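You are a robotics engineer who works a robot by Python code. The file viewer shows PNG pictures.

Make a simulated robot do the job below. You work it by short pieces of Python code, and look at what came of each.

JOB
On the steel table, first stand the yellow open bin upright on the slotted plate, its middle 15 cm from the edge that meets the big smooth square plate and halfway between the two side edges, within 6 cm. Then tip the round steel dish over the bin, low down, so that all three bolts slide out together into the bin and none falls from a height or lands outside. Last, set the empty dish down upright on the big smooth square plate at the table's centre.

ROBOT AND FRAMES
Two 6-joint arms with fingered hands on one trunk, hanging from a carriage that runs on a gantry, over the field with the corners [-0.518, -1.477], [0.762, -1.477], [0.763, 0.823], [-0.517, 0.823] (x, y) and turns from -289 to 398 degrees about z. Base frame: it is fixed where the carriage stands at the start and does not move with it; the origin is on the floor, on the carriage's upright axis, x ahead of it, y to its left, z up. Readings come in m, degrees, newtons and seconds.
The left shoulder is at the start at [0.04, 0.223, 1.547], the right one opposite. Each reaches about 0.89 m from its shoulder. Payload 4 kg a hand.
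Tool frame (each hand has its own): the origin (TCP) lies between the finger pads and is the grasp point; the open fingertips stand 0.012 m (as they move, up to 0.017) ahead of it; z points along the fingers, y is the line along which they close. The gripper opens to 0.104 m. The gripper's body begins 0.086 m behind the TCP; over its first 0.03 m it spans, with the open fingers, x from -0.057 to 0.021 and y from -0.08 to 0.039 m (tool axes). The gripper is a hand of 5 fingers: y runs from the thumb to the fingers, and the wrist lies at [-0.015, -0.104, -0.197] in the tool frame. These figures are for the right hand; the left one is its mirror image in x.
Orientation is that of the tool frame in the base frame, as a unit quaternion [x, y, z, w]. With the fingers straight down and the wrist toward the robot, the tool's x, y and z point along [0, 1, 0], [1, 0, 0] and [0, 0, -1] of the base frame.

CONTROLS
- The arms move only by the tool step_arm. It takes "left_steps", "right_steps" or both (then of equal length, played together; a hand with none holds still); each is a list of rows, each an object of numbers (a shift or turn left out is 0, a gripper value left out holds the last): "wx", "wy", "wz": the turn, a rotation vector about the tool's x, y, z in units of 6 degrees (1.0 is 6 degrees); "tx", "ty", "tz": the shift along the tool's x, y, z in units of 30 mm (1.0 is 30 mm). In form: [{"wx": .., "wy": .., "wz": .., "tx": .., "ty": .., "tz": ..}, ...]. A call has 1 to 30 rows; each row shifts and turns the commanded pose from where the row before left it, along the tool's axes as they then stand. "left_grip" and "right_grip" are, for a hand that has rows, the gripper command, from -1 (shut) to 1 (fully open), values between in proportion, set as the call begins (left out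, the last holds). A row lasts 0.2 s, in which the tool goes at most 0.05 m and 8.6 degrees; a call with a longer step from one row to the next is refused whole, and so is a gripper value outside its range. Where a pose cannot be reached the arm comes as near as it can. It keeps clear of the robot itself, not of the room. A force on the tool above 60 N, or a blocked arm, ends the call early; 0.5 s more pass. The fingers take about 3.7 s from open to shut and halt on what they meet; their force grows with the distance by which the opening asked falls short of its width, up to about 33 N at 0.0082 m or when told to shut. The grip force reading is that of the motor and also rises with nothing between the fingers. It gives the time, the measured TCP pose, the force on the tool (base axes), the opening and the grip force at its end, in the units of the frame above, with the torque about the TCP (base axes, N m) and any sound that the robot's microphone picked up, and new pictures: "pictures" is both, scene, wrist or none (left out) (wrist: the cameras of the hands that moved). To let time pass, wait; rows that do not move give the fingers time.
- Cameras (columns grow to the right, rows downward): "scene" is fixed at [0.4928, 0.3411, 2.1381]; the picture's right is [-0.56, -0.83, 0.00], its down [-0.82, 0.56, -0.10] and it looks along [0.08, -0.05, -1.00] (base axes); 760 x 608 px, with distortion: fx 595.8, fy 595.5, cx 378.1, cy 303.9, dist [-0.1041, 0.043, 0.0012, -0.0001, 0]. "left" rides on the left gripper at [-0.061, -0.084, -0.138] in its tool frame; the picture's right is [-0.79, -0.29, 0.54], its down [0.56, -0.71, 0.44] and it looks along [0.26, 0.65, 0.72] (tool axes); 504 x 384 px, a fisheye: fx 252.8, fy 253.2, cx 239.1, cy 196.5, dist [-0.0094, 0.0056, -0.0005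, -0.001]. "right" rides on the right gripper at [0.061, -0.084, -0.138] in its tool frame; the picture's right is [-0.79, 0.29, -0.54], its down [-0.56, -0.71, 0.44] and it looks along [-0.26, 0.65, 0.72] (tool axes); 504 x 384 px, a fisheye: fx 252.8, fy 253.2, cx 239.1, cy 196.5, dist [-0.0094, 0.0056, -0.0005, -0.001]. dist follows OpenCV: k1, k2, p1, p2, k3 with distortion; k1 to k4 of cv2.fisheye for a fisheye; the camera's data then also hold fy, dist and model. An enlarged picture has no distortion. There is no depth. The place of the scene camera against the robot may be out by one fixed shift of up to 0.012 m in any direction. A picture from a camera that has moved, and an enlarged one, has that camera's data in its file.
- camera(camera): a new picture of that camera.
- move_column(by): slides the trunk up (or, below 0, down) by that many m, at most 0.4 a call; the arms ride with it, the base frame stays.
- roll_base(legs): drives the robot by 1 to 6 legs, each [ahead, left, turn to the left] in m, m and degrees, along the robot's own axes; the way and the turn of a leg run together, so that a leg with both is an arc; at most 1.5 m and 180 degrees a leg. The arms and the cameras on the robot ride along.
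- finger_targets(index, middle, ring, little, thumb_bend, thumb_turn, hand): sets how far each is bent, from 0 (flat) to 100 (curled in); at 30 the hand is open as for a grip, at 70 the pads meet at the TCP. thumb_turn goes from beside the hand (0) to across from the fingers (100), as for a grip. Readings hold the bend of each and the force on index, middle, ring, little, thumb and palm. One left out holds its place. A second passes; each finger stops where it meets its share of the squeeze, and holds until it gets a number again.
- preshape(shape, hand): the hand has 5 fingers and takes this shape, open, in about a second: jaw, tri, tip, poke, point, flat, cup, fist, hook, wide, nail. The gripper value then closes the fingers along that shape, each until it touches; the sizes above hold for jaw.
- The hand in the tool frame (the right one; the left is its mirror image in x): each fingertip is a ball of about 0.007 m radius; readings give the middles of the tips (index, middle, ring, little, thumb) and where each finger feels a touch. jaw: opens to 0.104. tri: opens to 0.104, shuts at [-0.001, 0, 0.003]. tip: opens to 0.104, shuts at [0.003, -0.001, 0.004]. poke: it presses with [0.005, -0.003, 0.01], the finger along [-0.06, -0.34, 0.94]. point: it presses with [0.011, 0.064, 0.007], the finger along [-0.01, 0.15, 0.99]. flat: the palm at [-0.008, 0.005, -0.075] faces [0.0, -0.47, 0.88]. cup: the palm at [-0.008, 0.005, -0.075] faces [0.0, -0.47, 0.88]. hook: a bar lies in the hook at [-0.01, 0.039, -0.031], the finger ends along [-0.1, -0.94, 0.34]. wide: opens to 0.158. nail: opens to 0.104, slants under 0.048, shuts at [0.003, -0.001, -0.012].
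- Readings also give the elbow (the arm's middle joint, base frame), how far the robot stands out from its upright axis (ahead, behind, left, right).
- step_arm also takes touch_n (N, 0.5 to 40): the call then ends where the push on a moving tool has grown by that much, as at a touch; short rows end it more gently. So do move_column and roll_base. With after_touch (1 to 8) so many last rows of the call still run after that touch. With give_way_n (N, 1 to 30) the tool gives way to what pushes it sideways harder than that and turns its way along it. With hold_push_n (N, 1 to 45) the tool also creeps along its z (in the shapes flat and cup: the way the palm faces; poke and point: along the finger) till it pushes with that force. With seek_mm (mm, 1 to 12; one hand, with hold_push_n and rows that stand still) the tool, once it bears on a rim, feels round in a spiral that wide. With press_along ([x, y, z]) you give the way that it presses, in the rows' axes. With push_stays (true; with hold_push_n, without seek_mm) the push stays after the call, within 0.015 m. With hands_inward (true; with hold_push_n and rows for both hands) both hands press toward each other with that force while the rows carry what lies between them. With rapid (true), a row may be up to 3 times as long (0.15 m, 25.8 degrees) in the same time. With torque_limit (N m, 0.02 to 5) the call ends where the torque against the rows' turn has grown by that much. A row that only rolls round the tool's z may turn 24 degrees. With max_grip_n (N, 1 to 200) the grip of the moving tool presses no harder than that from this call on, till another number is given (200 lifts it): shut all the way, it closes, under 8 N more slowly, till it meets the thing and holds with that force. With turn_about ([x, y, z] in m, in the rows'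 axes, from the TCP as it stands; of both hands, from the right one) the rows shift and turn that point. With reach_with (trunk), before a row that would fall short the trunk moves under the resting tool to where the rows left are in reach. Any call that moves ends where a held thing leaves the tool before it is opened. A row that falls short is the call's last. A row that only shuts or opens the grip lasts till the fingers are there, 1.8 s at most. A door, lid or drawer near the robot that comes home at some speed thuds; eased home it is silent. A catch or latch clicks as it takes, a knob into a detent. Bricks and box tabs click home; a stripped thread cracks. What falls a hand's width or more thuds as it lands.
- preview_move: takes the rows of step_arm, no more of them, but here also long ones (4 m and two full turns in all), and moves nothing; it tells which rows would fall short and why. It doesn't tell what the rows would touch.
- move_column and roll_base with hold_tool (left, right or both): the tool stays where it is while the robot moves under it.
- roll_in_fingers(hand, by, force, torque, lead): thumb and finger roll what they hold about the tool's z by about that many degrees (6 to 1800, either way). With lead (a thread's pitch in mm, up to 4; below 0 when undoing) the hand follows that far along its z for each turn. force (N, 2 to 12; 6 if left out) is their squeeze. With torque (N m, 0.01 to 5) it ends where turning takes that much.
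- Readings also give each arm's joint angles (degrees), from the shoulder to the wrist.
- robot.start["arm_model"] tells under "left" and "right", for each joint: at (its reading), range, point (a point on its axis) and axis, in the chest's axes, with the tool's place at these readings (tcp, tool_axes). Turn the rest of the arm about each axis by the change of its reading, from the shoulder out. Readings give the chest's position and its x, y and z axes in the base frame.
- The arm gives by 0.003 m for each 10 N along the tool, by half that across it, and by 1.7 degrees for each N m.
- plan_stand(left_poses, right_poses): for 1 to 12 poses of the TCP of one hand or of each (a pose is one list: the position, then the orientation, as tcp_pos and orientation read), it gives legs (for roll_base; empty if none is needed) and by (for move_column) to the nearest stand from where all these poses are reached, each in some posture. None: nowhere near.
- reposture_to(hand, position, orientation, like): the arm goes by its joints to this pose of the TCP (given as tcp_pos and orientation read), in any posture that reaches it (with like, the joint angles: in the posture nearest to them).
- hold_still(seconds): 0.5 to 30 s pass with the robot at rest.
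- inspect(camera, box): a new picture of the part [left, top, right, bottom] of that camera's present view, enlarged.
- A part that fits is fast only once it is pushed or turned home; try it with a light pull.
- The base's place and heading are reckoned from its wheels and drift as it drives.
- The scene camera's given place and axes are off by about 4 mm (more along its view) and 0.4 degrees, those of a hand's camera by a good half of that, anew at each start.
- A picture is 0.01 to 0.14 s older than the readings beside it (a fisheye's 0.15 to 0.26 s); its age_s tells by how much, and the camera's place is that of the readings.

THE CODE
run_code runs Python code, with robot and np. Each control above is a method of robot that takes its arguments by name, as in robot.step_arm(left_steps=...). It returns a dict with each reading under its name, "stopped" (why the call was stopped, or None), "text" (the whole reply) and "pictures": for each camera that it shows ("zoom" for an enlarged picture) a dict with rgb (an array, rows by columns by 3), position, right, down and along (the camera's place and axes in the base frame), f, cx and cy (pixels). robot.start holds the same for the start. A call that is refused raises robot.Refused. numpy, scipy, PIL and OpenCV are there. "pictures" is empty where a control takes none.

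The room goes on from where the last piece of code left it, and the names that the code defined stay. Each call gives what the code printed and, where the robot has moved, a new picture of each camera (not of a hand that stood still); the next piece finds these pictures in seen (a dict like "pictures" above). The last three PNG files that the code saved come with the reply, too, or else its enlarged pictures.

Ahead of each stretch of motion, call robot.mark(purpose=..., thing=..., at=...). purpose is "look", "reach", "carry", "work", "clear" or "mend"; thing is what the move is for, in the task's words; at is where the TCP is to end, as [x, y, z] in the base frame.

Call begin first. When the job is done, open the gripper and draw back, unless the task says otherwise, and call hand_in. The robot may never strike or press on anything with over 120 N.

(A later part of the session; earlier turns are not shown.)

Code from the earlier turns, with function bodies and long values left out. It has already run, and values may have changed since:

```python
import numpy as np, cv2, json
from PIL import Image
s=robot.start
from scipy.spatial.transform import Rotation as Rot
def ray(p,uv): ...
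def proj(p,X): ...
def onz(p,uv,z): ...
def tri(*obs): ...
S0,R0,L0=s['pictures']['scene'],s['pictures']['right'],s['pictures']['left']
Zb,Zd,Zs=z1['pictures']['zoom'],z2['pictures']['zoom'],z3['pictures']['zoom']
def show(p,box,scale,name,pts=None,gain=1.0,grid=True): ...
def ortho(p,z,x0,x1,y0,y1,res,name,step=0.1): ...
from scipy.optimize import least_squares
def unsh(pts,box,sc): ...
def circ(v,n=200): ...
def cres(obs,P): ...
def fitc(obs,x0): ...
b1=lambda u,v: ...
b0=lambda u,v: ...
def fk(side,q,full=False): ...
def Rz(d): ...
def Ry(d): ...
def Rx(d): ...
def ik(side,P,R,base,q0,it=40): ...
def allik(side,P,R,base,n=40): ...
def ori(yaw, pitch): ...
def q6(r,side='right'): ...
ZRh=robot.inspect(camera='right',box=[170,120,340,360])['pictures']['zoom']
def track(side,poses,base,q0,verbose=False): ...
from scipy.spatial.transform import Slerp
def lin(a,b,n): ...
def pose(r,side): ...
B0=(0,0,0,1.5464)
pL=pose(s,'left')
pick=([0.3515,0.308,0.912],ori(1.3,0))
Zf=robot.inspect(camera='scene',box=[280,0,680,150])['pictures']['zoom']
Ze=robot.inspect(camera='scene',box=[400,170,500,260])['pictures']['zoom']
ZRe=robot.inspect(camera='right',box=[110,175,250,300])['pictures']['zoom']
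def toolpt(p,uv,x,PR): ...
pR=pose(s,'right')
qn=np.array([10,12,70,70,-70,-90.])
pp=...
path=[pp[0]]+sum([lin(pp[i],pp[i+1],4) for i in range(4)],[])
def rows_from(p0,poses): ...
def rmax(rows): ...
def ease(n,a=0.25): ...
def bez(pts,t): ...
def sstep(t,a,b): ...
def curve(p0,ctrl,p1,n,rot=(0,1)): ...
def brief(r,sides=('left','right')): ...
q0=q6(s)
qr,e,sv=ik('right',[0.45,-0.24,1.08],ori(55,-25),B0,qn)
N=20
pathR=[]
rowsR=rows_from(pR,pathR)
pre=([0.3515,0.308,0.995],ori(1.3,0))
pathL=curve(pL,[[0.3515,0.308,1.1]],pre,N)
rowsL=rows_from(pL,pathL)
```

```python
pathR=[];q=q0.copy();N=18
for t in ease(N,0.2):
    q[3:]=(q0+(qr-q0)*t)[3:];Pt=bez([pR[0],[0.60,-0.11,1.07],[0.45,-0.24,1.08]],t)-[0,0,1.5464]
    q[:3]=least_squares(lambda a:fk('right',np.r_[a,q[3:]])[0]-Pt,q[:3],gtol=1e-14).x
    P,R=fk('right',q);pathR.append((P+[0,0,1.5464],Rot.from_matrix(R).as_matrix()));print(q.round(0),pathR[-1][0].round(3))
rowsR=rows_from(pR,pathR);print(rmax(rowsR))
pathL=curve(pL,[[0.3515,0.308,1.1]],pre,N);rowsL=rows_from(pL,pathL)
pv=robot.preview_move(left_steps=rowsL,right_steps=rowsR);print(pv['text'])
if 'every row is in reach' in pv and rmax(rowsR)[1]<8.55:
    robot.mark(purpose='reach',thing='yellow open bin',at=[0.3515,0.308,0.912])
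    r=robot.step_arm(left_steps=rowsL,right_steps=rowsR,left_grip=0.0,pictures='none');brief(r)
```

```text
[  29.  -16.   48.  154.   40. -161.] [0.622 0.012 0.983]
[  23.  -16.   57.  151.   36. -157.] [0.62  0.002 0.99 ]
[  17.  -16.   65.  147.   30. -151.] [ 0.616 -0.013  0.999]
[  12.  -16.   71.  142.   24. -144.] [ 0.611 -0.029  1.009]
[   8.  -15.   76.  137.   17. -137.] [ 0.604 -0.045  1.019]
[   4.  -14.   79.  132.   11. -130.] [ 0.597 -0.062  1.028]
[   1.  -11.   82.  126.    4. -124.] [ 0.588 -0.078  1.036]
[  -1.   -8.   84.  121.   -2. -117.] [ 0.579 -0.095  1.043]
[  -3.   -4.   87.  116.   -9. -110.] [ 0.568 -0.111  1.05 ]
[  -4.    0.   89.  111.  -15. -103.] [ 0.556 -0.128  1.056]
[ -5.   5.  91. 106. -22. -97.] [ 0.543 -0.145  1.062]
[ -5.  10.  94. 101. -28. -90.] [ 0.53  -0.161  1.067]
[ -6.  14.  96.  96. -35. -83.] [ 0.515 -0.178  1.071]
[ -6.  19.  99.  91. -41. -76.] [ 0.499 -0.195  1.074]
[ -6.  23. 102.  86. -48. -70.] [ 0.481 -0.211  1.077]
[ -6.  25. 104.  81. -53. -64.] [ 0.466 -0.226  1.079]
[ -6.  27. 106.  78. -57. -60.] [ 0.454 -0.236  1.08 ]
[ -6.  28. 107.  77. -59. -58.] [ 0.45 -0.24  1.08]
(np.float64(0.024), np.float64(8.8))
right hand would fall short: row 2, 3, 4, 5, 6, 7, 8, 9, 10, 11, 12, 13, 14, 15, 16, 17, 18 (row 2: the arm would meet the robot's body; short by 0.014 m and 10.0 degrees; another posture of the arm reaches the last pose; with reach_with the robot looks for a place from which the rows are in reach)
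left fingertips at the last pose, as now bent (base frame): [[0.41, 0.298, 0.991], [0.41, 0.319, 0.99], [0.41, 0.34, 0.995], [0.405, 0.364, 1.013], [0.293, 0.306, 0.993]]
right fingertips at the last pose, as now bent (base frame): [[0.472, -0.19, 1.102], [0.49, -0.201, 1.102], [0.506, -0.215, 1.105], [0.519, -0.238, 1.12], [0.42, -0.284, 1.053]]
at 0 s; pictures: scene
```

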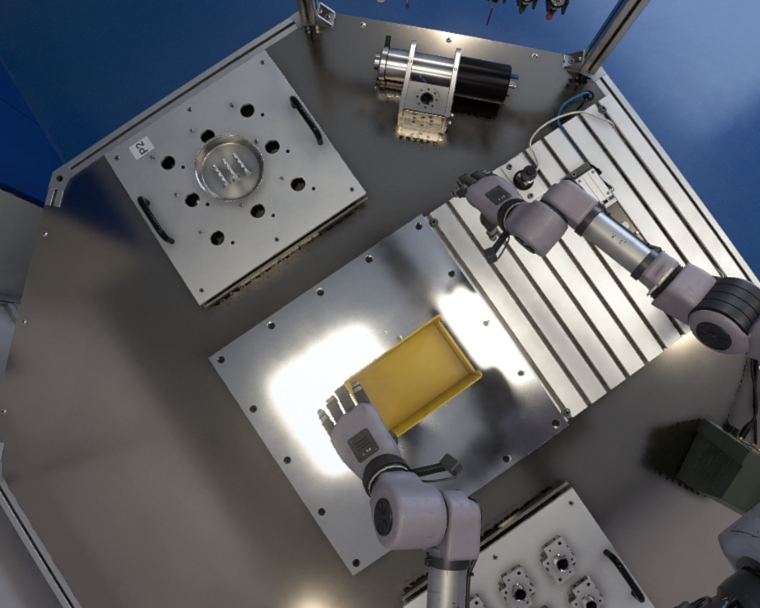

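```python
pathR=[];q=q0.copy();N=20
for t in ease(N,0.2):
    q[3:]=(q0+(qr-q0)*t)[3:];Pt=bez([pR[0],[0.65,-0.19,1.05],[0.45,-0.24,1.08]],t)-[0,0,1.5464]
    q[:3]=least_squares(lambda a:fk('right',np.r_[a,q[3:]])[0]-Pt,q[:3],gtol=1e-14).x
    P,R=fk('right',q);pathR.append((P+[0,0,1.5464],Rot.from_matrix(R).as_matrix()))
rowsR=rows_from(pR,pathR);print(rmax(rowsR))
pathL=curve(pL,[[0.3515,0.308,1.1]],pre,N);rowsL=rows_from(pL,pathL)
pv=robot.preview_move(left_steps=rowsL,right_steps=rowsR);print(pv['text'].split('\n')[0])
sub=pathR[1::2]
for yaw,P in [(-90,[0.426,0.0,0.897]),(-90,[0.426,0.02,0.897]),(-100,[0.439,-0.002,0.897]),(-110,[0.451,-0.005,0.897]),(-90,[0.426,0.05,0.897])]:
    pl=(P,ori(yaw,0));up=([0.3515,0.308,0.97],ori(0,0));up2=(np.array(P)+[0,0,0.07],ori(yaw,0))
    L=lin(pL,pick,10)+lin(pick,up,2)+lin(up,up2,12)+lin(up2,pl,3)
    pv=robot.preview_move(left_steps=rows_from(pL,L),right_steps=rows_from(pR,sub+[sub[-1]]*17));print(yaw,P,pv['text'].split('\n')[:-2])
for bx,by in[(0.08,0.33),(0.08,0.37),(0.1,0.4)]:
    off=np.array([bx,by,0]);pq=[(np.array(P)-off,R) for P,R in pp]
    Rr=sub+lin(sub[-1],pq[0],2)+sum([lin(pq[i],pq[i+1],4) for i in range(4)],[])
    print(bx,by,robot.preview_move(right_steps=rows_from(pR,Rr))['text'].split('\n')[0])
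```

```text
(np.float64(0.0225), np.float64(7.69))
right hand would fall short: row 2, 3, 4, 5, 6, 8, 9, 10, 11, 12, 13, 14, 15, 16, 17, 18, 19, 20 (row 2: the arm would meet the robot's body; short by 0.014 m and 7.0 degrees; another posture of the arm reaches the last pose; with reach_with the robot looks for a place from which the rows are in reach)
-90 [0.426, 0.0, 0.897] ["left hand would fall short: row 20, 21, 22, 23, 24, 25, 26, 27 (row 20: the arm would meet the robot's body; short by 0.013 m and 4.0 degrees; another posture of the arm reaches the last pose; with reach_with the robot looks for a place from which the rows are in reach)", "right hand would fall short: row 1, 2, 3, 4, 5, 6, 7, 8, 9, 10, 11, 12, 13, 14, 15, 16, 17, 18, 19, 20, 21, 22, 23, 24, 25, 26, 27 (row 1: the arm would meet the robot's body; short by 0.013 m and 7.0 degrees; another posture of the arm reaches the last pose; with reach_with the robot looks for a place from which the rows are in reach)"]
-90 [0.426, 0.02, 0.897] ["left hand would fall short: row 21, 22, 23, 24, 25, 26, 27 (row 21: the arm would meet the robot's body; short by 0.018 m and 5.0 degrees; another posture of the arm reaches the last pose; with reach_with the robot looks for a place from which the rows are in reach)", "right hand would fall short: row 1, 2, 3, 4, 5, 6, 7, 8, 9, 10, 11, 12, 13, 14, 15, 16, 17, 18, 19, 20, 21, 22, 23, 24, 25, 26, 27 (row 1: the arm would meet the robot's body; short by 0.013 m and 7.0 degrees; another posture of the arm reaches the last pose; with reach_with the robot looks for a place from which the rows are in reach)"]
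-100 [0.439, -0.002, 0.897] ["left hand would fall short: row 21, 22, 23, 24, 25, 26, 27 (row 21: the arm would meet the robot's body; short by 0.029 m and 9.0 degrees; another posture of the arm reaches the last pose; with reach_with the robot looks for a place from which the rows are in reach)", "right hand would fall short: row 1, 2, 3, 4, 5, 6, 7, 8, 9, 10, 11, 12, 13, 14, 15, 16, 17, 18, 19, 20, 21, 22, 23, 24, 25, 26, 27 (row 1: the arm would meet the robot's body; short by 0.013 m and 7.0 degrees; another posture of the arm reaches the last pose; with reach_with the robot looks for a place from which the rows are in reach)"]
-110 [0.451, -0.005, 0.897] ["left hand would fall short: row 21, 22, 23, 24, 25, 26, 27 (row 21: the arm would meet the robot's body; short by 0.022 m and 8.0 degrees; no clear posture reaches the last pose from here; it does with the tool turned by [-10.0, -28.0, 0.0] degrees about the base axes; with reach_with the robot looks for a place from which the rows are in reach)", "right hand would fall short: row 1, 2, 3, 4, 5, 6, 7, 8, 9, 10, 11, 12, 13, 14, 15, 16, 17, 18, 19, 20, 21, 22, 23, 24, 25, 26, 27 (row 1: the arm would meet the robot's body; short by 0.013 m and 7.0 degrees; another posture of the arm reaches the last pose; with reach_with the robot looks for a place from which the rows are in reach)"]
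-90 [0.426, 0.05, 0.897] ["left hand would fall short: row 23, 24, 25, 26, 27 (row 23: the arm would meet the robot's body; short by 0.025 m and 8.0 degrees; another posture of the arm reaches the last pose; with reach_with the robot looks for a place from which the rows are in reach)", "right hand would fall short: row 1, 2, 3, 4, 5, 6, 7, 8, 9, 10, 11, 12, 13, 14, 15, 16, 17, 18, 19, 20, 21, 22, 23, 24, 25, 26, 27 (row 1: the arm would meet the robot's body; short by 0.013 m and 7.0 degrees; another posture of the arm reaches the last pose; with reach_with the robot looks for a place from which the rows are in reach)"]
0.08 0.33 right hand would fall short: row 1, 2, 3, 4, 5, 6, 7, 8, 9, 10, 11, 12, 13, 14, 15, 16, 17, 18, 19, 20, 21, 22, 23, 24, 25, 26, 27, 28 (row 1: the arm would meet the robot's body; short by 0.013 m and 7.0 degrees; another posture of the arm reaches the last pose; with reach_with the robot looks for a place from which the rows are in reach)
0.08 0.37 right hand would fall short: row 1, 2, 3, 4, 5, 6, 7, 8, 9, 10, 11, 12, 13, 14, 15, 16, 17, 18, 19, 20, 21, 22, 23, 24, 25, 26, 27, 28 (row 1: the arm would meet the robot's body; short by 0.013 m and 7.0 degrees; another posture of the arm reaches the last pose; with reach_with the robot looks for a place from which the rows are in reach)
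0.1 0.4 right hand would fall short: row 1, 2, 3, 4, 5, 6, 7, 8, 9, 10, 11, 12, 13, 14, 15, 16, 17, 18, 19, 20, 21, 22, 23, 24, 25, 26, 27, 28 (row 1: the arm would meet the robot's body; short by 0.013 m and 7.0 degrees; another posture of the arm reaches the last pose; with reach_with the robot looks for a place from which the rows are in reach)
at 0 s; pictures: scene
```

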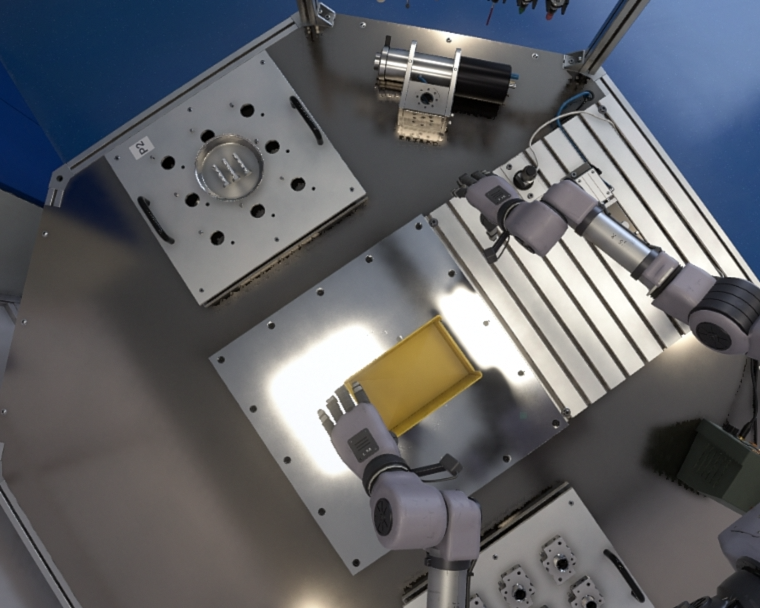

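```python
import re
def fkp(side,q,base=B0):
    P,R=fk(side,q);Rb=Rz(base[2]);return Rb@P+[base[0],base[1],base[3]],Rot.from_matrix(Rb@R).as_matrix()
def firstbad(pv):
    m=re.search(r'\(row (\d+): ([^;]*)',pv['text']);return (int(m.group(1)),m.group(2)) if m else None
qL0=q6(s,'left')
for j1,j4 in[(-20,95),(-10,90),(0,80),(0,50),(10,65),(20,50),(30,40)]:
    qa=np.array([j1,6,j4,20,-65,-40.]);Q=[qL0+(qa-qL0)*t for t in np.linspace(0,1,9)[1:]]
    for j2 in np.arange(4.5,-23,-1.5): q=qa.copy();q[1]=j2;Q.append(q)
    fb=firstbad(robot.preview_move(left_steps=rows_from(pL,[fkp('left',q) for q in Q])))
    print(j1,j4,fb,Q[fb[0]-1].round(1) if fb else '')
```

```text
-20 95 (20, "the arm would meet the robot's body") [-20. -12.  95.  20. -65. -40.]
-10 90 (20, "the arm would meet the robot's body") [-10. -12.  90.  20. -65. -40.]
0 80 (20, "the arm would meet the robot's body") [  0. -12.  80.  20. -65. -40.]
0 50 (20, "the arm would meet the robot's body") [  0. -12.  50.  20. -65. -40.]
10 65 (20, "the arm would meet the robot's body") [ 10. -12.  65.  20. -65. -40.]
20 50 (21, "the arm would meet the robot's body") [ 20.  -13.5  50.   20.  -65.  -40. ]
30 40 (19, 'the arm would meet the other arm') [ 30.  -10.5  40.   20.  -65.  -40. ]
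at 0 s; pictures: scene
```

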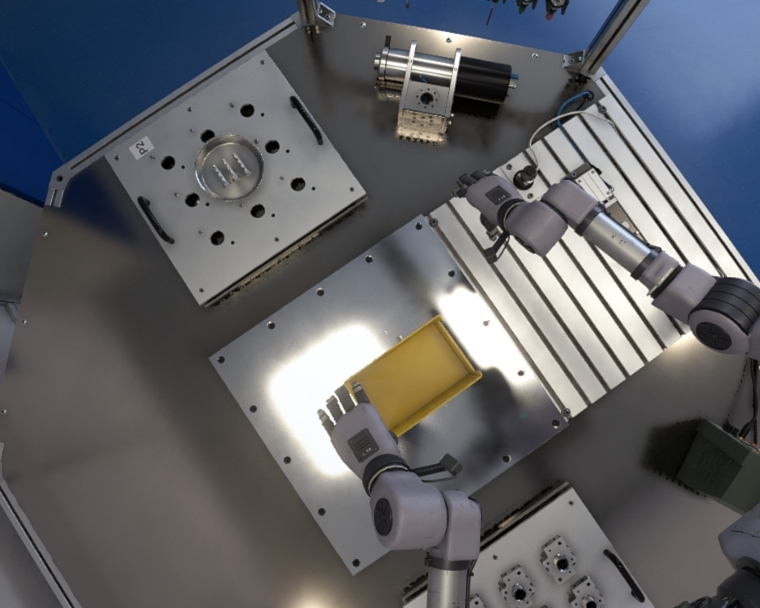

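```python
off=np.array([0,-0.11,0])
rdy=np.array([0.45,-0.16,1.08])
qr,e,sv=ik('right',rdy,ori(55,-25),B0,qn);print(qr.round(0))
pathR=[];q=q0.copy();N=20
for t in ease(N,0.2):
    qq=q0+(qr-q0)*t;q[3:]=qq[3:];q[1]=q0[1]+(qr[1]-q0[1])*(1-(1-t)**1.4);Pt=bez([pR[0],[0.68,-0.1,1.05],rdy],t)-[0,0,1.5464]
    a=least_squares(lambda a:(fk('right',np.r_[a[0],q[1],a[1],q[3:]])[0]-Pt)[[0,2]],q[[0,2]],gtol=1e-14).x;q[0],q[2]=a
    pathR.append(fkp('right',q));print(q.round(0),pathR[-1][0].round(3))
rowsR=rows_from(pR,pathR);print(rmax(rowsR))
pathL=curve(pL,[np.array([0.3515,0.308,1.1])-off],(np.array(pre[0])-off,pre[1]),N);rowsL=rows_from(pL,pathL)
pv=robot.preview_move(left_steps=rowsL,right_steps=rowsR);print(pv['text'].split('\n')[:-2])
sh=lambda p:(np.array(p[0])-off,p[1])
pl=([0.426,0.0,0.897],ori(-89,0));up=([0.3515,0.308,0.97],ori(0,0));up2=([0.426,0,0.967],ori(-89,0))
L=lin(pL,sh(pick),19)+lin(sh(pick),sh(up),1)+lin(sh(up),sh(up2),8)+lin(sh(up2),sh(pl),2)
print(robot.preview_move(left_steps=rows_from(pL,L),right_steps=rowsR+[{}]*10)['text'].split('\n')[:-2])
print(track('left',L[17:],B0,qL0,True)[:3])
```

```text
[ -5.  11. 111.  60. -66. -55.]
[  29.  -16.   48.  154.   40. -161.] [0.624 0.003 0.982]
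[  24.  -14.   57.  151.   37. -157.] [ 0.627 -0.026  0.987]
[  19.  -13.   63.  147.   31. -152.] [ 0.63  -0.061  0.993]
[  16.  -10.   68.  141.   25. -146.] [ 0.633 -0.093  1.   ]
[  13.   -8.   71.  136.   19. -140.] [ 0.634 -0.118  1.008]
[  11.   -6.   73.  130.   13. -134.] [ 0.633 -0.136  1.015]
[   9.   -4.   74.  125.    7. -127.] [ 0.629 -0.147  1.022]
[   7.   -3.   76.  119.    0. -121.] [ 0.624 -0.153  1.028]
[   6.   -1.   78.  113.   -6. -115.] [ 0.617 -0.155  1.034]
[   5.    1.   79.  108.  -12. -109.] [ 0.608 -0.154  1.04 ]
[   4.    3.   81.  102.  -18. -102.] [ 0.597 -0.151  1.046]
[  3.   4.  84.  97. -25. -96.] [ 0.584 -0.147  1.051]
[  2.   6.  87.  91. -31. -90.] [ 0.569 -0.144  1.056]
[  1.   7.  90.  86. -37. -84.] [ 0.552 -0.142  1.061]
[ -0.   8.  94.  80. -43. -77.] [ 0.533 -0.142  1.066]
[ -1.   9.  98.  75. -50. -71.] [ 0.512 -0.144  1.07 ]
[ -3.  10. 103.  69. -56. -65.] [ 0.49  -0.149  1.074]
[ -4.  11. 107.  65. -61. -60.] [ 0.469 -0.154  1.077]
[ -5.  11. 110.  61. -64. -57.] [ 0.455 -0.159  1.079]
[ -5.  11. 111.  60. -66. -55.] [ 0.45 -0.16  1.08]
(np.float64(0.0359), np.float64(8.18))
["right hand would fall short: row 2, 3, 4, 5, 7, 8, 9, 10, 11, 12, 13, 14, 15, 16, 17, 18, 19, 20 (row 2: the arm would meet the robot's body; short by 0.028 m and 7.0 degrees; another posture of the arm reaches the last pose; with reach_with the robot looks for a place from which the rows are in reach)"]
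["right hand would fall short: row 2, 3, 4, 5, 6, 7, 8, 9, 10, 11, 12, 13, 14, 15, 16, 17, 18, 19, 20, 21, 22, 23, 24, 25, 26, 27, 28, 29, 30 (row 2: the arm would meet the robot's body; short by 0.028 m and 7.0 degrees; another posture of the arm reaches the last pose; with reach_with the robot looks for a place from which the rows are in reach)"]
[0.355 0.417 0.928] [-20.  24.  93.  21. -36.   4.] 0.0 0.098
[0.352 0.418 0.912] [-19.  23.  90.  21. -34.   2.] 0.0 0.092
[0.352 0.418 0.97 ] [-24.  29. 102.  21. -40.   9.] 0.0002 0.109
[0.361 0.379 0.97 ] [-21.  26. 104.  28. -44.  -7.] 0.0 0.11
[0.37  0.341 0.969] [-18.  22. 105.  34. -50. -22.] 0.0001 0.112
[0.379 0.302 0.969] [-14.  18. 104.  37. -57. -35.] 0.0 0.116
[0.389 0.264 0.968] [-10.  13. 103.  39. -65. -47.] 0.0 0.122
[0.398 0.226 0.968] [ -5.   8. 100.  38. -73. -58.] 0.0 0.128
[0.407 0.187 0.968] [ -1.   2.  96.  36. -80. -68.] 0.0 0.135
[0.417 0.148 0.967] [  4.  -3.  90.  33. -87. -77.] 0.0 0.14
[0.426 0.11  0.967] [ 10.  -8.  83.  29. -91. -87.] 0.0 0.135
[0.426 0.11  0.932] [ 11.  -7.  75.  30. -85. -90.] 0.0 0.121
[0.426 0.11  0.897] [ 13.  -7.  66.  31. -79. -94.] 0.0 0.103
(True, np.float64(14.8), np.float64(0.092))
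at 0 s; pictures: scene
```

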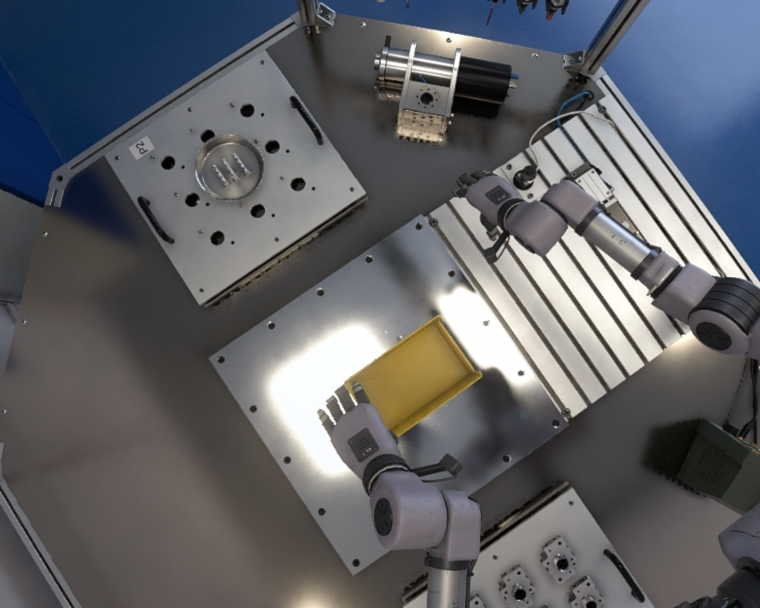

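```python
pathR=[];N=20
for t in ease(N,0.2):
    q=q0+(qr-q0)*t;t2=t+0.16*np.sin(np.pi*t)**2
    q[:3]=(q0+(qr-q0)*t2)[:3]
    pathR.append(fkp('right',q));print(q.round(0),pathR[-1][0].round(3))
rowsR=rows_from(pR,pathR);print(rmax(rowsR))
pv=robot.preview_move(left_steps=rowsL,right_steps=rowsR);print(pv['text'].split('\n')[:-2])
if 'every row is in reach' in pv and rmax(rowsR)[1]<8.55 and min(p[0][2] for p in pathR)>0.97:
    robot.mark(purpose='reach',thing='yellow open bin',at=[0.3515,0.308,0.912])
    r=robot.roll_base(legs=[[0,-0.11,0]]);brief(r)
    cur=pose(r,'left');rowsL=rows_from(cur,curve(cur,[[0.3515,0.308,1.1]],pre,N))
    pv=robot.preview_move(left_steps=rowsL,right_steps=rowsR);print(pv['text'])
    if 'every row is in reach' in pv and r['stopped'] is None:
        r=robot.step_arm(left_steps=rowsL,right_steps=rowsR,left_grip=0.0,pictures='none');brief(r)
```

```text
[  33.  -16.   43.  154.   40. -161.] [0.628 0.009 0.982]
[  31.  -15.   46.  151.   37. -157.] [ 0.642 -0.009  0.986]
[  29.  -13.   50.  147.   31. -152.] [ 0.661 -0.038  0.996]
[  26.  -11.   55.  141.   25. -146.] [ 0.679 -0.072  1.012]
[  23.   -9.   61.  136.   19. -140.] [ 0.689 -0.104  1.034]
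[  20.   -6.   67.  130.   13. -134.] [ 0.692 -0.132  1.06 ]
[  16.   -4.   73.  125.    7. -127.] [ 0.689 -0.152  1.086]
[  13.   -2.   78.  119.    0. -121.] [ 0.679 -0.163  1.111]
[  10.    0.   83.  113.   -6. -115.] [ 0.666 -0.166  1.132]
[   8.    2.   88.  108.  -12. -109.] [ 0.649 -0.162  1.147]
[   6.    3.   91.  102.  -18. -102.] [ 0.631 -0.154  1.155]
[  4.   5.  94.  97. -25. -96.] [ 0.612 -0.144  1.155]
[  3.   6.  97.  91. -31. -90.] [ 0.592 -0.136  1.15 ]
[  2.   6.  99.  86. -37. -84.] [ 0.57  -0.129  1.14 ]
[  0.   7. 101.  80. -43. -77.] [ 0.548 -0.126  1.127]
[ -1.   8. 103.  75. -50. -71.] [ 0.523 -0.129  1.112]
[ -2.   9. 105.  69. -56. -65.] [ 0.497 -0.136  1.098]
[ -4.  10. 108.  65. -61. -60.] [ 0.473 -0.147  1.087]
[ -5.  11. 110.  61. -64. -57.] [ 0.456 -0.156  1.082]
[ -5.  11. 111.  60. -66. -55.] [ 0.45 -0.16  1.08]
(np.float64(0.0414), np.float64(9.09))
['every row is in reach']
at 0 s; pictures: scene
```

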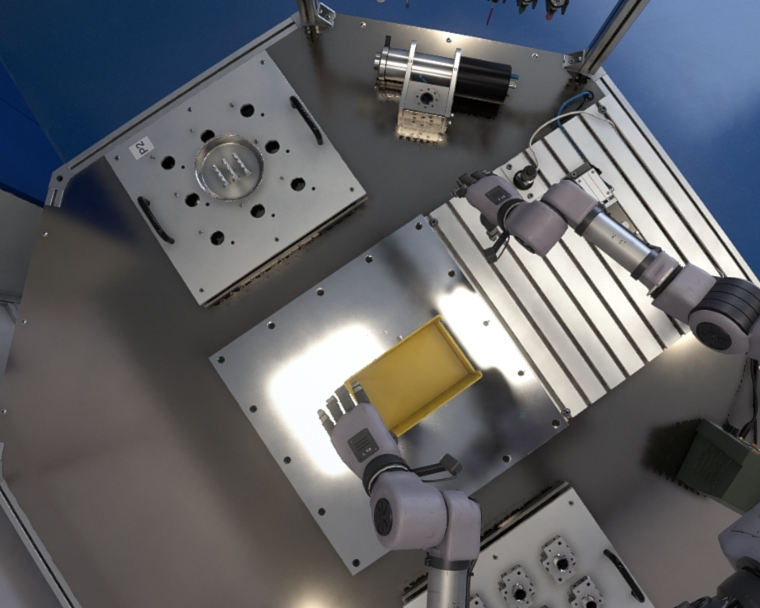

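```python
pathR=[];N=21
for t in ease(N,0.2):
    k=np.array([0.36,0.2,0.17,0,0,0]);q=q0+(qr-q0)*(t+k*np.sin(np.pi*t)**2)
    pathR.append(fkp('right',q));print(q.round(0),pathR[-1][0].round(3))
rowsR=rows_from(pR,pathR);print(rmax(rowsR))
pv=robot.preview_move(right_steps=rowsR);print(pv['text'].split('\n')[0])
if 'every row is in reach' in pv and rmax(rowsR)[1]<8.55 and min(p[0][2] for p in pathR)>0.97:
    robot.mark(purpose='reach',thing='yellow open bin',at=[0.3515,0.308,0.912])
    r=robot.roll_base(legs=[[0,-0.11,0]]);brief(r)
    cur=pose(r,'left');rowsL=rows_from(cur,curve(cur,[[0.3515,0.308,1.1]],pre,N))
    pv=robot.preview_move(left_steps=rowsL,right_steps=rowsR);print(pv['text'])
    if 'every row is in reach' in pv and r['stopped'] is None:
        r=robot.step_arm(left_steps=rowsL,right_steps=rowsR,left_grip=0.0,pictures='none');brief(r)
```

```text
[  33.  -16.   43.  154.   40. -161.] [0.627 0.009 0.981]
[  31.  -15.   46.  152.   37. -158.] [ 0.64  -0.008  0.984]
[  29.  -13.   49.  147.   32. -153.] [ 0.654 -0.034  0.989]
[  25.  -11.   54.  142.   27. -147.] [ 0.664 -0.068  0.994]
[  21.   -9.   60.  137.   21. -141.] [ 0.665 -0.102  1.002]
[  17.   -6.   65.  132.   15. -135.] [ 0.659 -0.131  1.012]
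[  12.   -4.   71.  126.    9. -130.] [ 0.648 -0.154  1.024]
[   8.   -2.   77.  121.    3. -124.] [ 0.632 -0.169  1.038]
[   4.    0.   82.  116.   -3. -118.] [ 0.616 -0.175  1.053]
[   1.    2.   86.  111.   -9. -112.] [ 0.6   -0.173  1.067]
[  -1.    4.   90.  105.  -15. -106.] [ 0.584 -0.167  1.08 ]
[  -2.    5.   93.  100.  -21. -100.] [ 0.571 -0.157  1.091]
[ -3.   6.  96.  95. -27. -94.] [ 0.559 -0.147  1.098]
[ -3.   7.  98.  89. -33. -88.] [ 0.547 -0.138  1.103]
[ -3.   7. 100.  84. -39. -82.] [ 0.536 -0.131  1.104]
[ -2.   8. 101.  79. -45. -76.] [ 0.523 -0.129  1.103]
[ -2.   8. 103.  73. -51. -70.] [ 0.508 -0.131  1.099]
[ -3.   9. 106.  68. -57. -64.] [ 0.489 -0.138  1.092]
[ -4.  10. 108.  64. -61. -60.] [ 0.47  -0.148  1.086]
[ -5.  11. 110.  61. -64. -56.] [ 0.455 -0.157  1.081]
[ -5.  11. 111.  60. -66. -55.] [ 0.45 -0.16  1.08]
(np.float64(0.0354), np.float64(7.87))
every row is in reach
stopped None clock 1.4 base [0.0008, -0.1118, -0.2] chest [-0.0015, -0.1092, 1.5473]
  left tcp_pos [0.4167, 0.2941, 1.2119]
  left orientation [0.708, 0.707, 0.0, 0.001]
  left force [0.5, 0.2, -0.2]
  left ft_torque [-0.01, 0.0, 0.0]
  left opening 0.1036
  left gripper_force 0.0
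  left bend [30.0, 30.0, 30.0, 30.0, 30.0, 98.0]
  left finger forces [0.0, 0.1, 0.0, 0.0, 0.0, 0.0]
  left joint angles [-23.3, 69.0, 0.0, 131.3, 33.3, -57.6, 46.8]
  right tcp_pos [0.6228, -0.0938, 0.981]
  right orientation [0.707, 0.707, -0.001, 0.0]
  right force [-0.3, -0.3, -0.2]
  right ft_torque [-0.02, 0.02, -0.02]
  right opening 0.1037
  right gripper_force 0.0
  right bend [30.0, 30.0, 30.0, 30.0, 30.0, 98.0]
  right finger forces [0.0, 0.0, 0.0, 0.0, 0.1, 0.0]
  right joint angles [33.2, -16.0, 0.0, 42.6, 155.4, 41.3, -162.1]
every row is in reach
left fingertips at the last pose, as now bent (base frame): [[0.41, 0.299, 0.992], [0.41, 0.32, 0.991], [0.41, 0.341, 0.995], [0.405, 0.365, 1.013], [0.293, 0.307, 0.993]]
right fingertips at the last pose, as now bent (base frame): [[0.472, -0.218, 1.102], [0.49, -0.229, 1.101], [0.506, -0.243, 1.105], [0.519, -0.266, 1.119], [0.42, -0.312, 1.053]]
stopped None clock 6.1 base [0.0008, -0.1123, -0.2] chest [-0.0015, -0.1095, 1.5473]
  left tcp_pos [0.3518, 0.3088, 0.9949]
  left orientation [0.698, 0.716, 0.0, -0.001]
  left force [0.4, 0.2, 0.0]
  left ft_torque [-0.03, 0.0, 0.0]
  left opening 0.0518
  left gripper_force 0.0
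  left bend [50.0, 50.0, 50.0, 50.0, 50.0, 100.0]
  left finger forces [0.0, 0.0, 0.0, 0.0, 0.0, 0.1]
  left joint angles [-25.7, 31.0, 0.0, 107.0, 19.3, -43.0, 14.8]
  right tcp_pos [0.4495, -0.27, 1.0799]
  right orientation [0.294, 0.93, 0.208, 0.069]
  right force [0.6, 0.7, 0.9]
  right ft_torque [-0.02, 0.01, 0.01]
  right opening 0.1038
  right gripper_force 0.0
  right bend [30.0, 30.0, 30.0, 30.0, 30.0, 98.0]
  right finger forces [0.0, 0.0, 0.1, 0.0, 0.1, 0.0]
  right joint angles [-5.6, 11.5, 0.0, 110.8, 60.9, -64.8, -55.8]
at 6 s; pictures: scene, right, left
```

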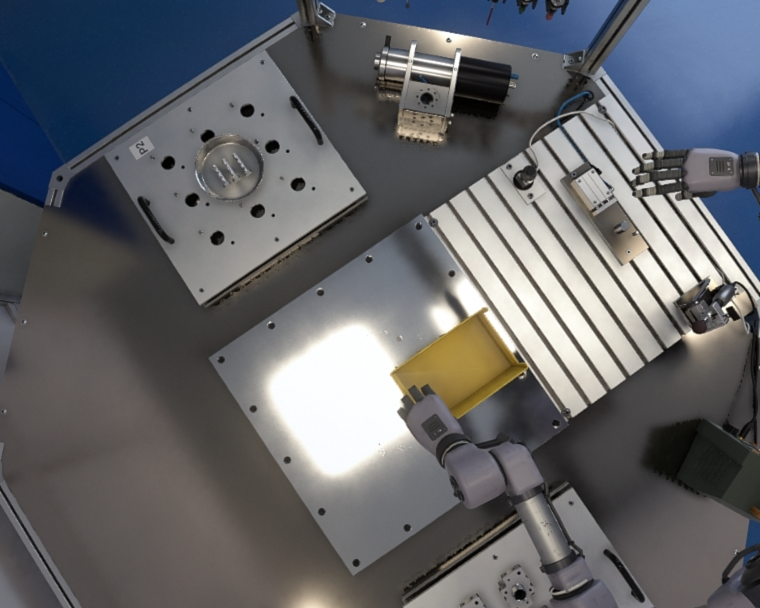

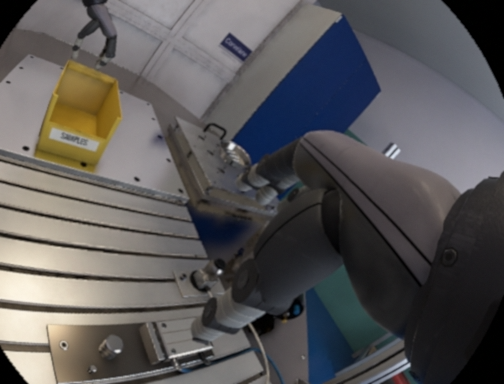

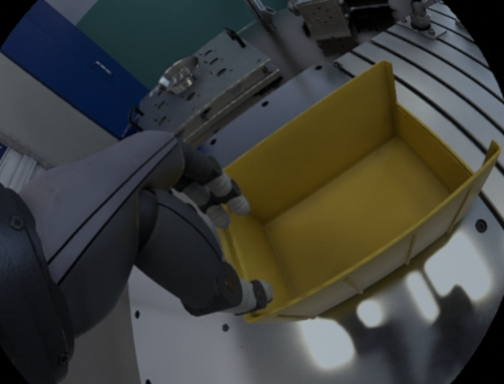

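```python
print(r['text'])
S1,R1,L1=seen['scene'],seen['right'],seen['left']
Zb=robot.inspect(camera='scene',box=[375,290,545,440])['pictures']['zoom']
ZRb=robot.inspect(camera='right',box=[20,20,150,180])['pictures']['zoom']
Zd2=robot.inspect(camera='scene',box=[170,110,290,220])['pictures']['zoom']
```

```text
clock: 6.1
left_tcp_pos: [0.3518, 0.3088, 0.9949]
left_orientation: [0.698, 0.716, 0.0, -0.001]
left_force: [0.4, 0.2, 0.0]
left_ft_torque: [-0.03, 0.0, 0.0]
left_opening: 0.0518
left_gripper_force: 0.0
left_shape: jaw
left_bend: [50.0, 50.0, 50.0, 50.0, 50.0, 100.0]
left_finger forces: [0.0, 0.0, 0.0, 0.0, 0.0, 0.1]
left_fingertips: [[-0.0078, 0.0327, 0.0035], [0.0097, 0.0331, 0.0046], [0.0291, 0.0329, -0.0002], [0.0504, 0.0348, -0.0122], [0.0001, -0.034, 0.0032]]
left_joint angles: [-25.7, 31.0, 0.0, 107.0, 19.3, -43.0, 14.8]
left_elbow: [-0.0627, 0.2914, 1.2675]
right_tcp_pos: [0.4495, -0.27, 1.0799]
right_orientation: [0.294, 0.93, 0.208, 0.069]
right_force: [0.6, 0.7, 0.9]
right_ft_torque: [-0.02, 0.01, 0.01]
right_opening: 0.1038
right_gripper_force: 0.0
right_shape: jaw
right_bend: [30.0, 30.0, 30.0, 30.0, 30.0, 98.0]
right_finger forces: [0.0, 0.0, 0.1, 0.0, 0.1, 0.0]
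right_fingertips: [[0.0106, 0.0578, 0.0025], [-0.0104, 0.0594, 0.0031], [-0.0312, 0.059, 0.0001], [-0.0549, 0.0553, -0.0181], [0.0006, -0.0585, 0.0024]]
right_joint angles: [-5.6, 11.5, 0.0, 110.8, 60.9, -64.8, -55.8]
right_elbow: [0.0386, -0.3994, 1.2087]
left joints allow a turn about the tool's z of: [130.0, -140.0]
right joints allow a turn about the tool's z of: [50.0, -70.0]
trunk travel left (down, up): [-0.72, 0.08]
robot x, y, heading: [0.0008, -0.1123, -0.2]
stands out: [0.529, 0.125, 0.48, 0.371]
chest position: [-0.0015, -0.1095, 1.5473]
chest axes: [[1.0, -0.0002, 0.0], [0.0002, 1.0, 0.0], [0.0, 0.0, 1.0]]
at 6 s; pictures: 048_zoom.png, 049_zoom.png, 050_zoom.png
```

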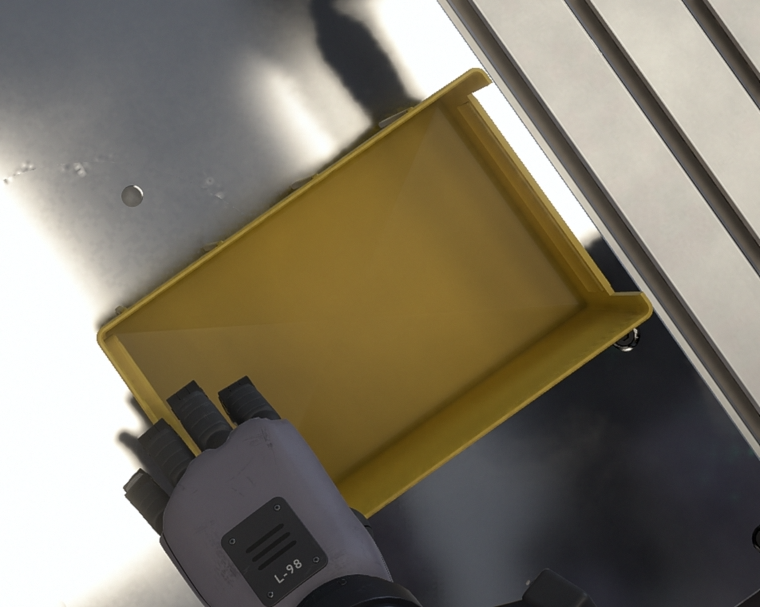

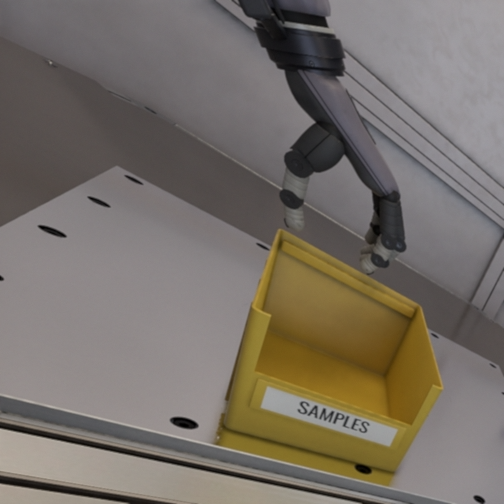

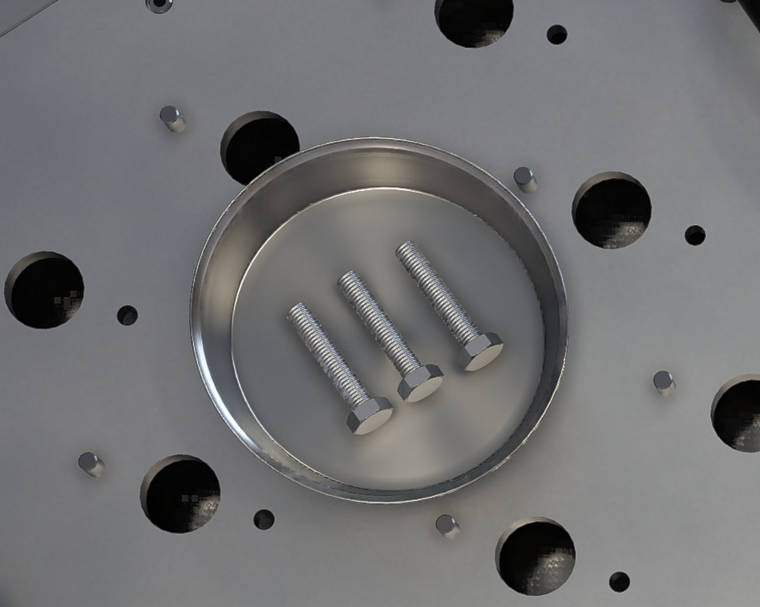

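```python
print('far right',tri((Zb,(478,70)),(L1,(387,62)),(ZRb,(441,388))))
print('near right',tri((Zb,(651,311)),(L1,(500,149)),(ZRb,(253,308))))
print('far left',tri((Zb,(98,335)),(ZRb,(420,305))))
print('near left',tri((L1,(245,320)),(ZRb,(279,230))))
for z in(0.953,0.958):
  print(z,[onz(Zb,uv,z).round(4) for uv in [(97,335),(478,68),(653,312),(369,517),(510,417)]],[onz(L1,uv,z).round(4) for uv in [(245,321),(349,274),(414,232),(500,150)]])
pl1=pose(r,'left');tips=(pl1[1]@np.array(r['left_fingertips']).T).T+pl1[0]
show(ZRb,[220,40,460,340],3.5,'a.png',pts=proj(ZRb,tips),gain=1.3)
show(L1,[160,40,504,340],3,'b.png',pts=proj(L1,tips),gain=1.4)
```

```text
far right (array([0.4579, 0.1072, 0.969 ]), [0.0034, 0.0039, 0.0029])
near right (array([0.3137, 0.1064, 0.9694]), [0.0038, 0.0023, 0.0025])
far left (array([0.4573, 0.3353, 0.9747]), [0.0017, 0.0017])
near left (array([0.3102, 0.3362, 0.9714]), [0.0009, 0.0009])
0.953 [array([0.4587, 0.3352, 0.953 ]), array([0.4616, 0.1029, 0.953 ]), array([0.3137, 0.1008, 0.953 ]), array([0.3103, 0.2745, 0.953 ]), array([0.3113, 0.1891, 0.953 ])] [array([0.315, 0.347, 0.953]), array([0.3114, 0.2575, 0.953 ]), array([0.311 , 0.2022, 0.953 ]), array([0.3155, 0.0956, 0.953 ])]
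0.958 [array([0.4588, 0.3352, 0.958 ]), array([0.4617, 0.1039, 0.958 ]), array([0.3145, 0.1018, 0.958 ]), array([0.3111, 0.2748, 0.958 ]), array([0.3121, 0.1898, 0.958 ])] [array([0.3137, 0.3442, 0.958 ]), array([0.3102, 0.2572, 0.958 ]), array([0.3098, 0.2034, 0.958 ]), array([0.3142, 0.0998, 0.958 ])]
at 6 s; pictures: a.png, b.png
```

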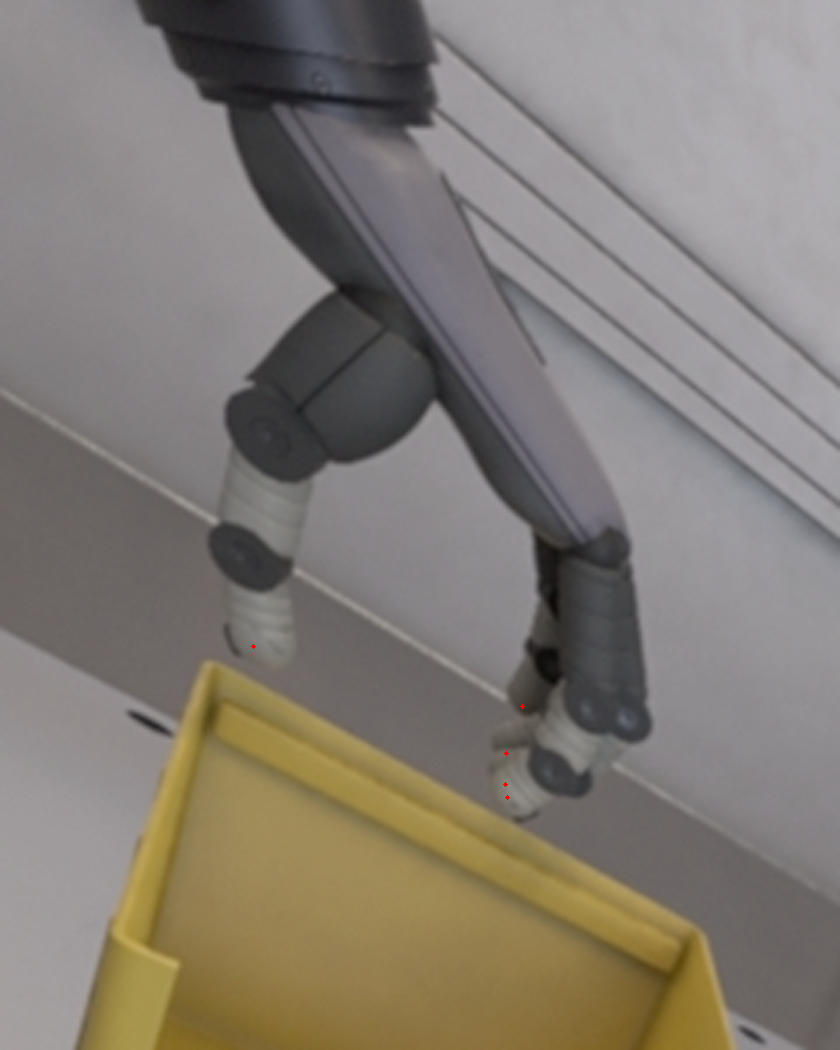

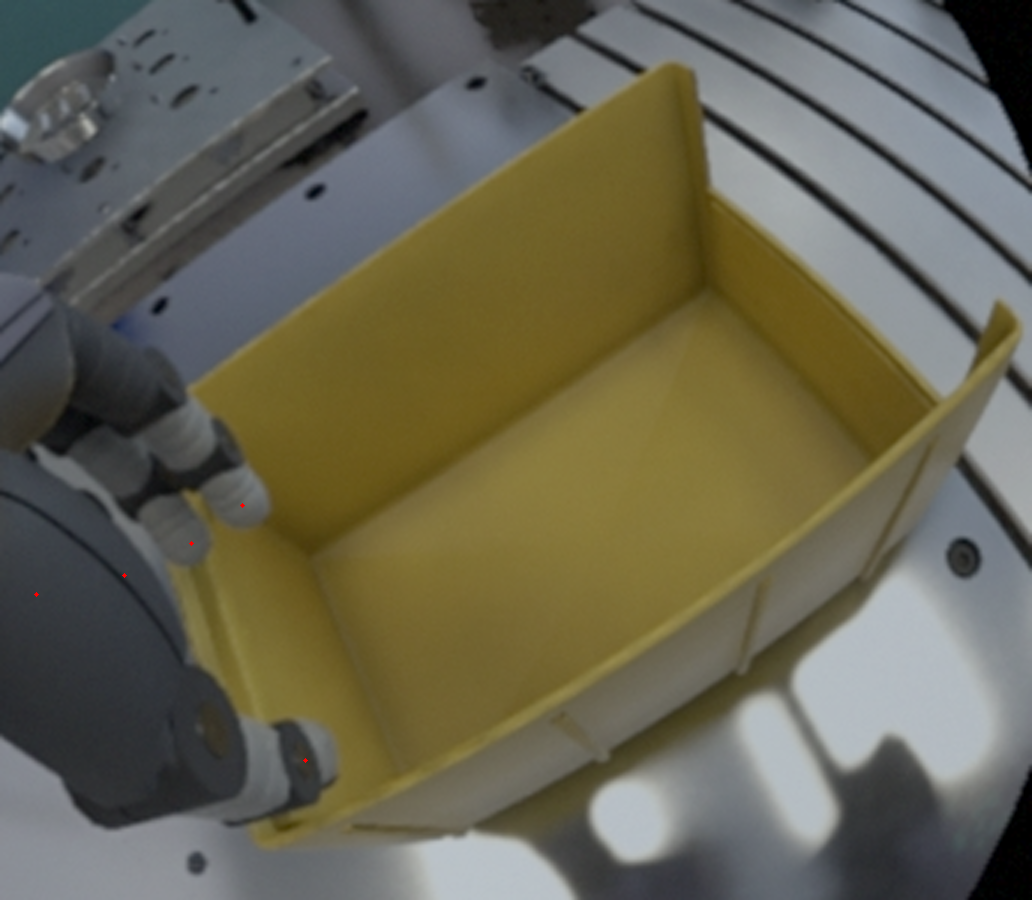

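```python
G=[0.3135,0.222,0.928]
robot.mark(purpose='reach',thing='yellow open bin',at=G)
cur=pose(r,'left');rows=rows_from(cur,curve(cur,[[0.3135,0.235,1.0],[0.3135,0.222,1.0]],(G,ori(0.9,0)),11));print(rmax(rows))
r=robot.step_arm(left_steps=rows,pictures='both');brief(r,['left'])
Image.fromarray(r['pictures']['left']['rgb']).save('a.png')
if r['stopped'] is None and np.linalg.norm(r['left_force'])<4 and max(r['left_finger forces'])<1:
    r=robot.step_arm(left_steps=[{}],left_grip=-1,pictures='none');print(r['text'])
    Z=robot.inspect(camera='right',box=[0,0,150,180])['pictures']['zoom'];Image.fromarray(Z['rgb']).save('b.png')
```

```text
(np.float64(0.0198), np.float64(0.06))
stopped None clock 8.7 base [0.0008, -0.1123, -0.2] chest [-0.0015, -0.1096, 1.5473]
  left tcp_pos [0.3138, 0.2212, 0.9273]
  left orientation [0.701, 0.713, -0.001, -0.001]
  left force [-1.0, -0.8, 0.2]
  left ft_torque [0.02, 0.0, 0.01]
  left opening 0.0518
  left gripper_force 0.1
  left bend [50.0, 50.0, 50.0, 50.0, 50.0, 100.0]
  left finger forces [0.1, 0.0, 0.1, 0.0, 0.1, 0.0]
  left joint angles [-26.6, 10.8, 0.0, 101.7, 6.9, -38.1, 5.0]
clock: 11.0
left_tcp_pos: [0.3134, 0.2211, 0.9274]
left_orientation: [0.701, 0.713, -0.001, -0.001]
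left_force: [-0.2, -0.1, 0.5]
left_mean force: [0.09, 0.05, 0.26]
left_ft_torque: [0.06, 0.03, -0.07]
left_opening: 0.0
left_gripper_force: 33.0
left_shape: jaw
left_bend: [70.0, 71.0, 71.0, 71.0, 69.0, 100.0]
left_finger forces: [10.0, 2.2, 2.9, 1.3, 15.8, 0.0]
left_fingertips: [[-0.0061, 0.0032, 0.0039], [0.0098, 0.0037, 0.0025], [0.0266, 0.004, 0.0017], [0.0437, 0.0029, -0.0123], [0.0002, -0.0094, 0.0033]]
left_touch: [[-0.0059, -0.0018, 0.0041], [0.0097, -0.0009, 0.0036], [0.0258, -0.0008, 0.0018], [0.0445, -0.002, -0.0109], [0.0, -0.0055, 0.0026]]
left_joint angles: [-26.7, 10.8, 0.0, 101.8, 6.8, -38.1, 5.0]
left_elbow: [-0.0837, 0.1782, 1.2314]
right_tcp_pos: [0.4495, -0.27, 1.0799]
right_orientation: [0.294, 0.93, 0.209, 0.069]
right_force: [0.0, -0.6, 1.0]
right_mean force: [-0.22, -0.03, -0.18]
right_ft_torque: [0.0, 0.0, 0.02]
right_opening: 0.1038
right_gripper_force: 0.2
right_shape: jaw
right_bend: [30.0, 30.0, 30.0, 30.0, 30.0, 98.0]
right_finger forces: [0.0, 0.0, 0.0, 0.1, 0.0, 0.0]
right_fingertips: [[0.0106, 0.0578, 0.0025], [-0.0104, 0.0594, 0.0031], [-0.0312, 0.059, 0.0001], [-0.0549, 0.0553, -0.0181], [0.0006, -0.0585, 0.0024]]
right_joint angles: [-5.5, 11.5, 0.0, 110.8, 60.9, -64.8, -55.9]
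right_elbow: [0.0386, -0.3994, 1.2087]
left joints allow a turn about the tool's z of: [150.0, -170.0]
trunk travel left (down, up): [-0.72, 0.08]
robot x, y, heading: [0.0008, -0.1123, -0.2]
stands out: [0.529, 0.147, 0.393, 0.371]
chest position: [-0.0015, -0.1096, 1.5473]
chest axes: [[1.0, -0.0003, 0.0], [0.0003, 1.0, -0.0001], [0.0, 0.0001, 1.0]]
at 11 s; pictures: scene, left, a.png, b.png
```

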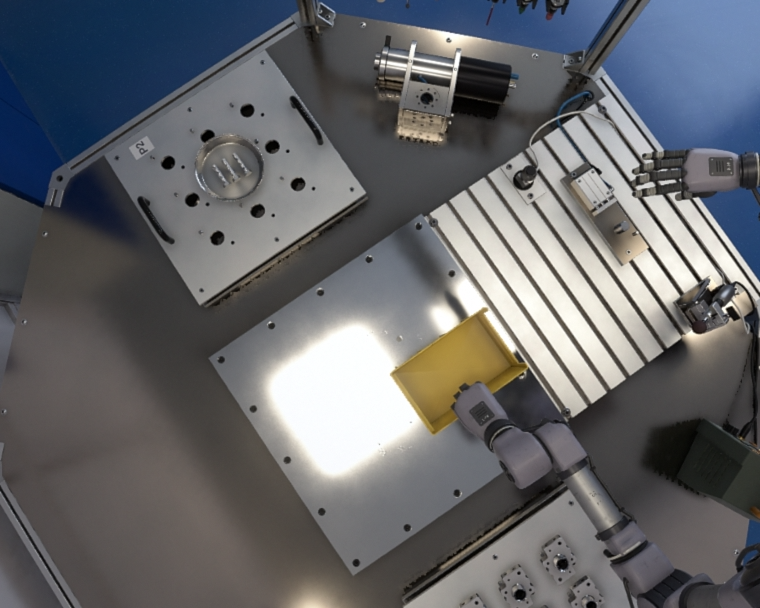

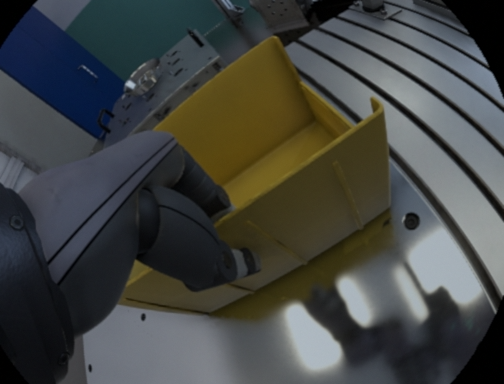

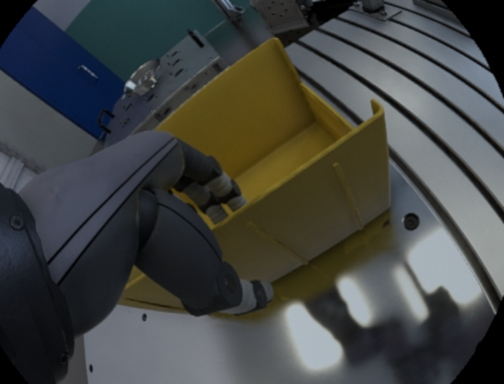

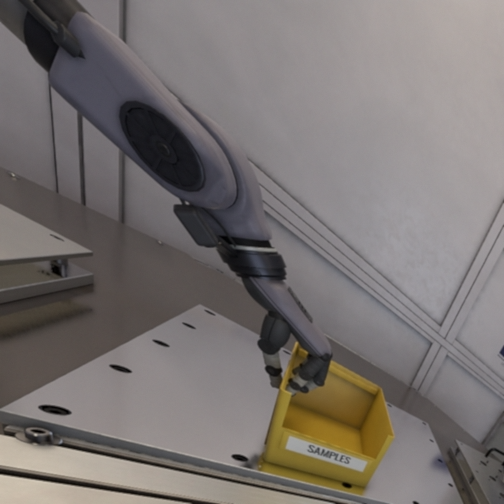

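```python
pG=pose(r,'left');L2=seen['left']
robot.mark(purpose='carry',thing='yellow open bin',at=[0.426,-0.003,0.912])
rows=rows_from(pG,curve(pG,[pG[0]+[0,0,0.04]],(pG[0]+[0.005,-0.01,0.06],pG[1]),6))
r=robot.step_arm(left_steps=rows,pictures='none');brief(r,['left'])
Z=robot.inspect(camera='right',box=[20,10,150,170])['pictures']['zoom']
```

```text
stopped None clock 12.9 base [0.0008, -0.1123, -0.2] chest [-0.0016, -0.1096, 1.5473]
  left tcp_pos [0.3177, 0.212, 0.9878]
  left orientation [0.701, 0.714, -0.001, -0.001]
  left force [-0.1, 0.1, -2.6]
  left ft_torque [-0.07, 0.19, -0.04]
  left opening 0.0
  left gripper_force 33.0
  left bend [69.0, 71.0, 71.0, 72.0, 69.0, 100.0]
  left finger forces [24.0, 5.7, 3.6, 1.5, 34.2, 0.1]
  left joint angles [-29.0, 11.4, 0.0, 114.4, 5.4, -48.3, 7.6]
left_touch [[-0.0065, 0.0, 0.0038], [0.009, -0.0022, 0.0023], [0.0245, -0.0029, -0.0006], [0.0423, -0.0041, -0.014], [-0.0001, -0.0039, 0.0027]]
at 13 s; pictures: scene, left, 056_zoom.png
```

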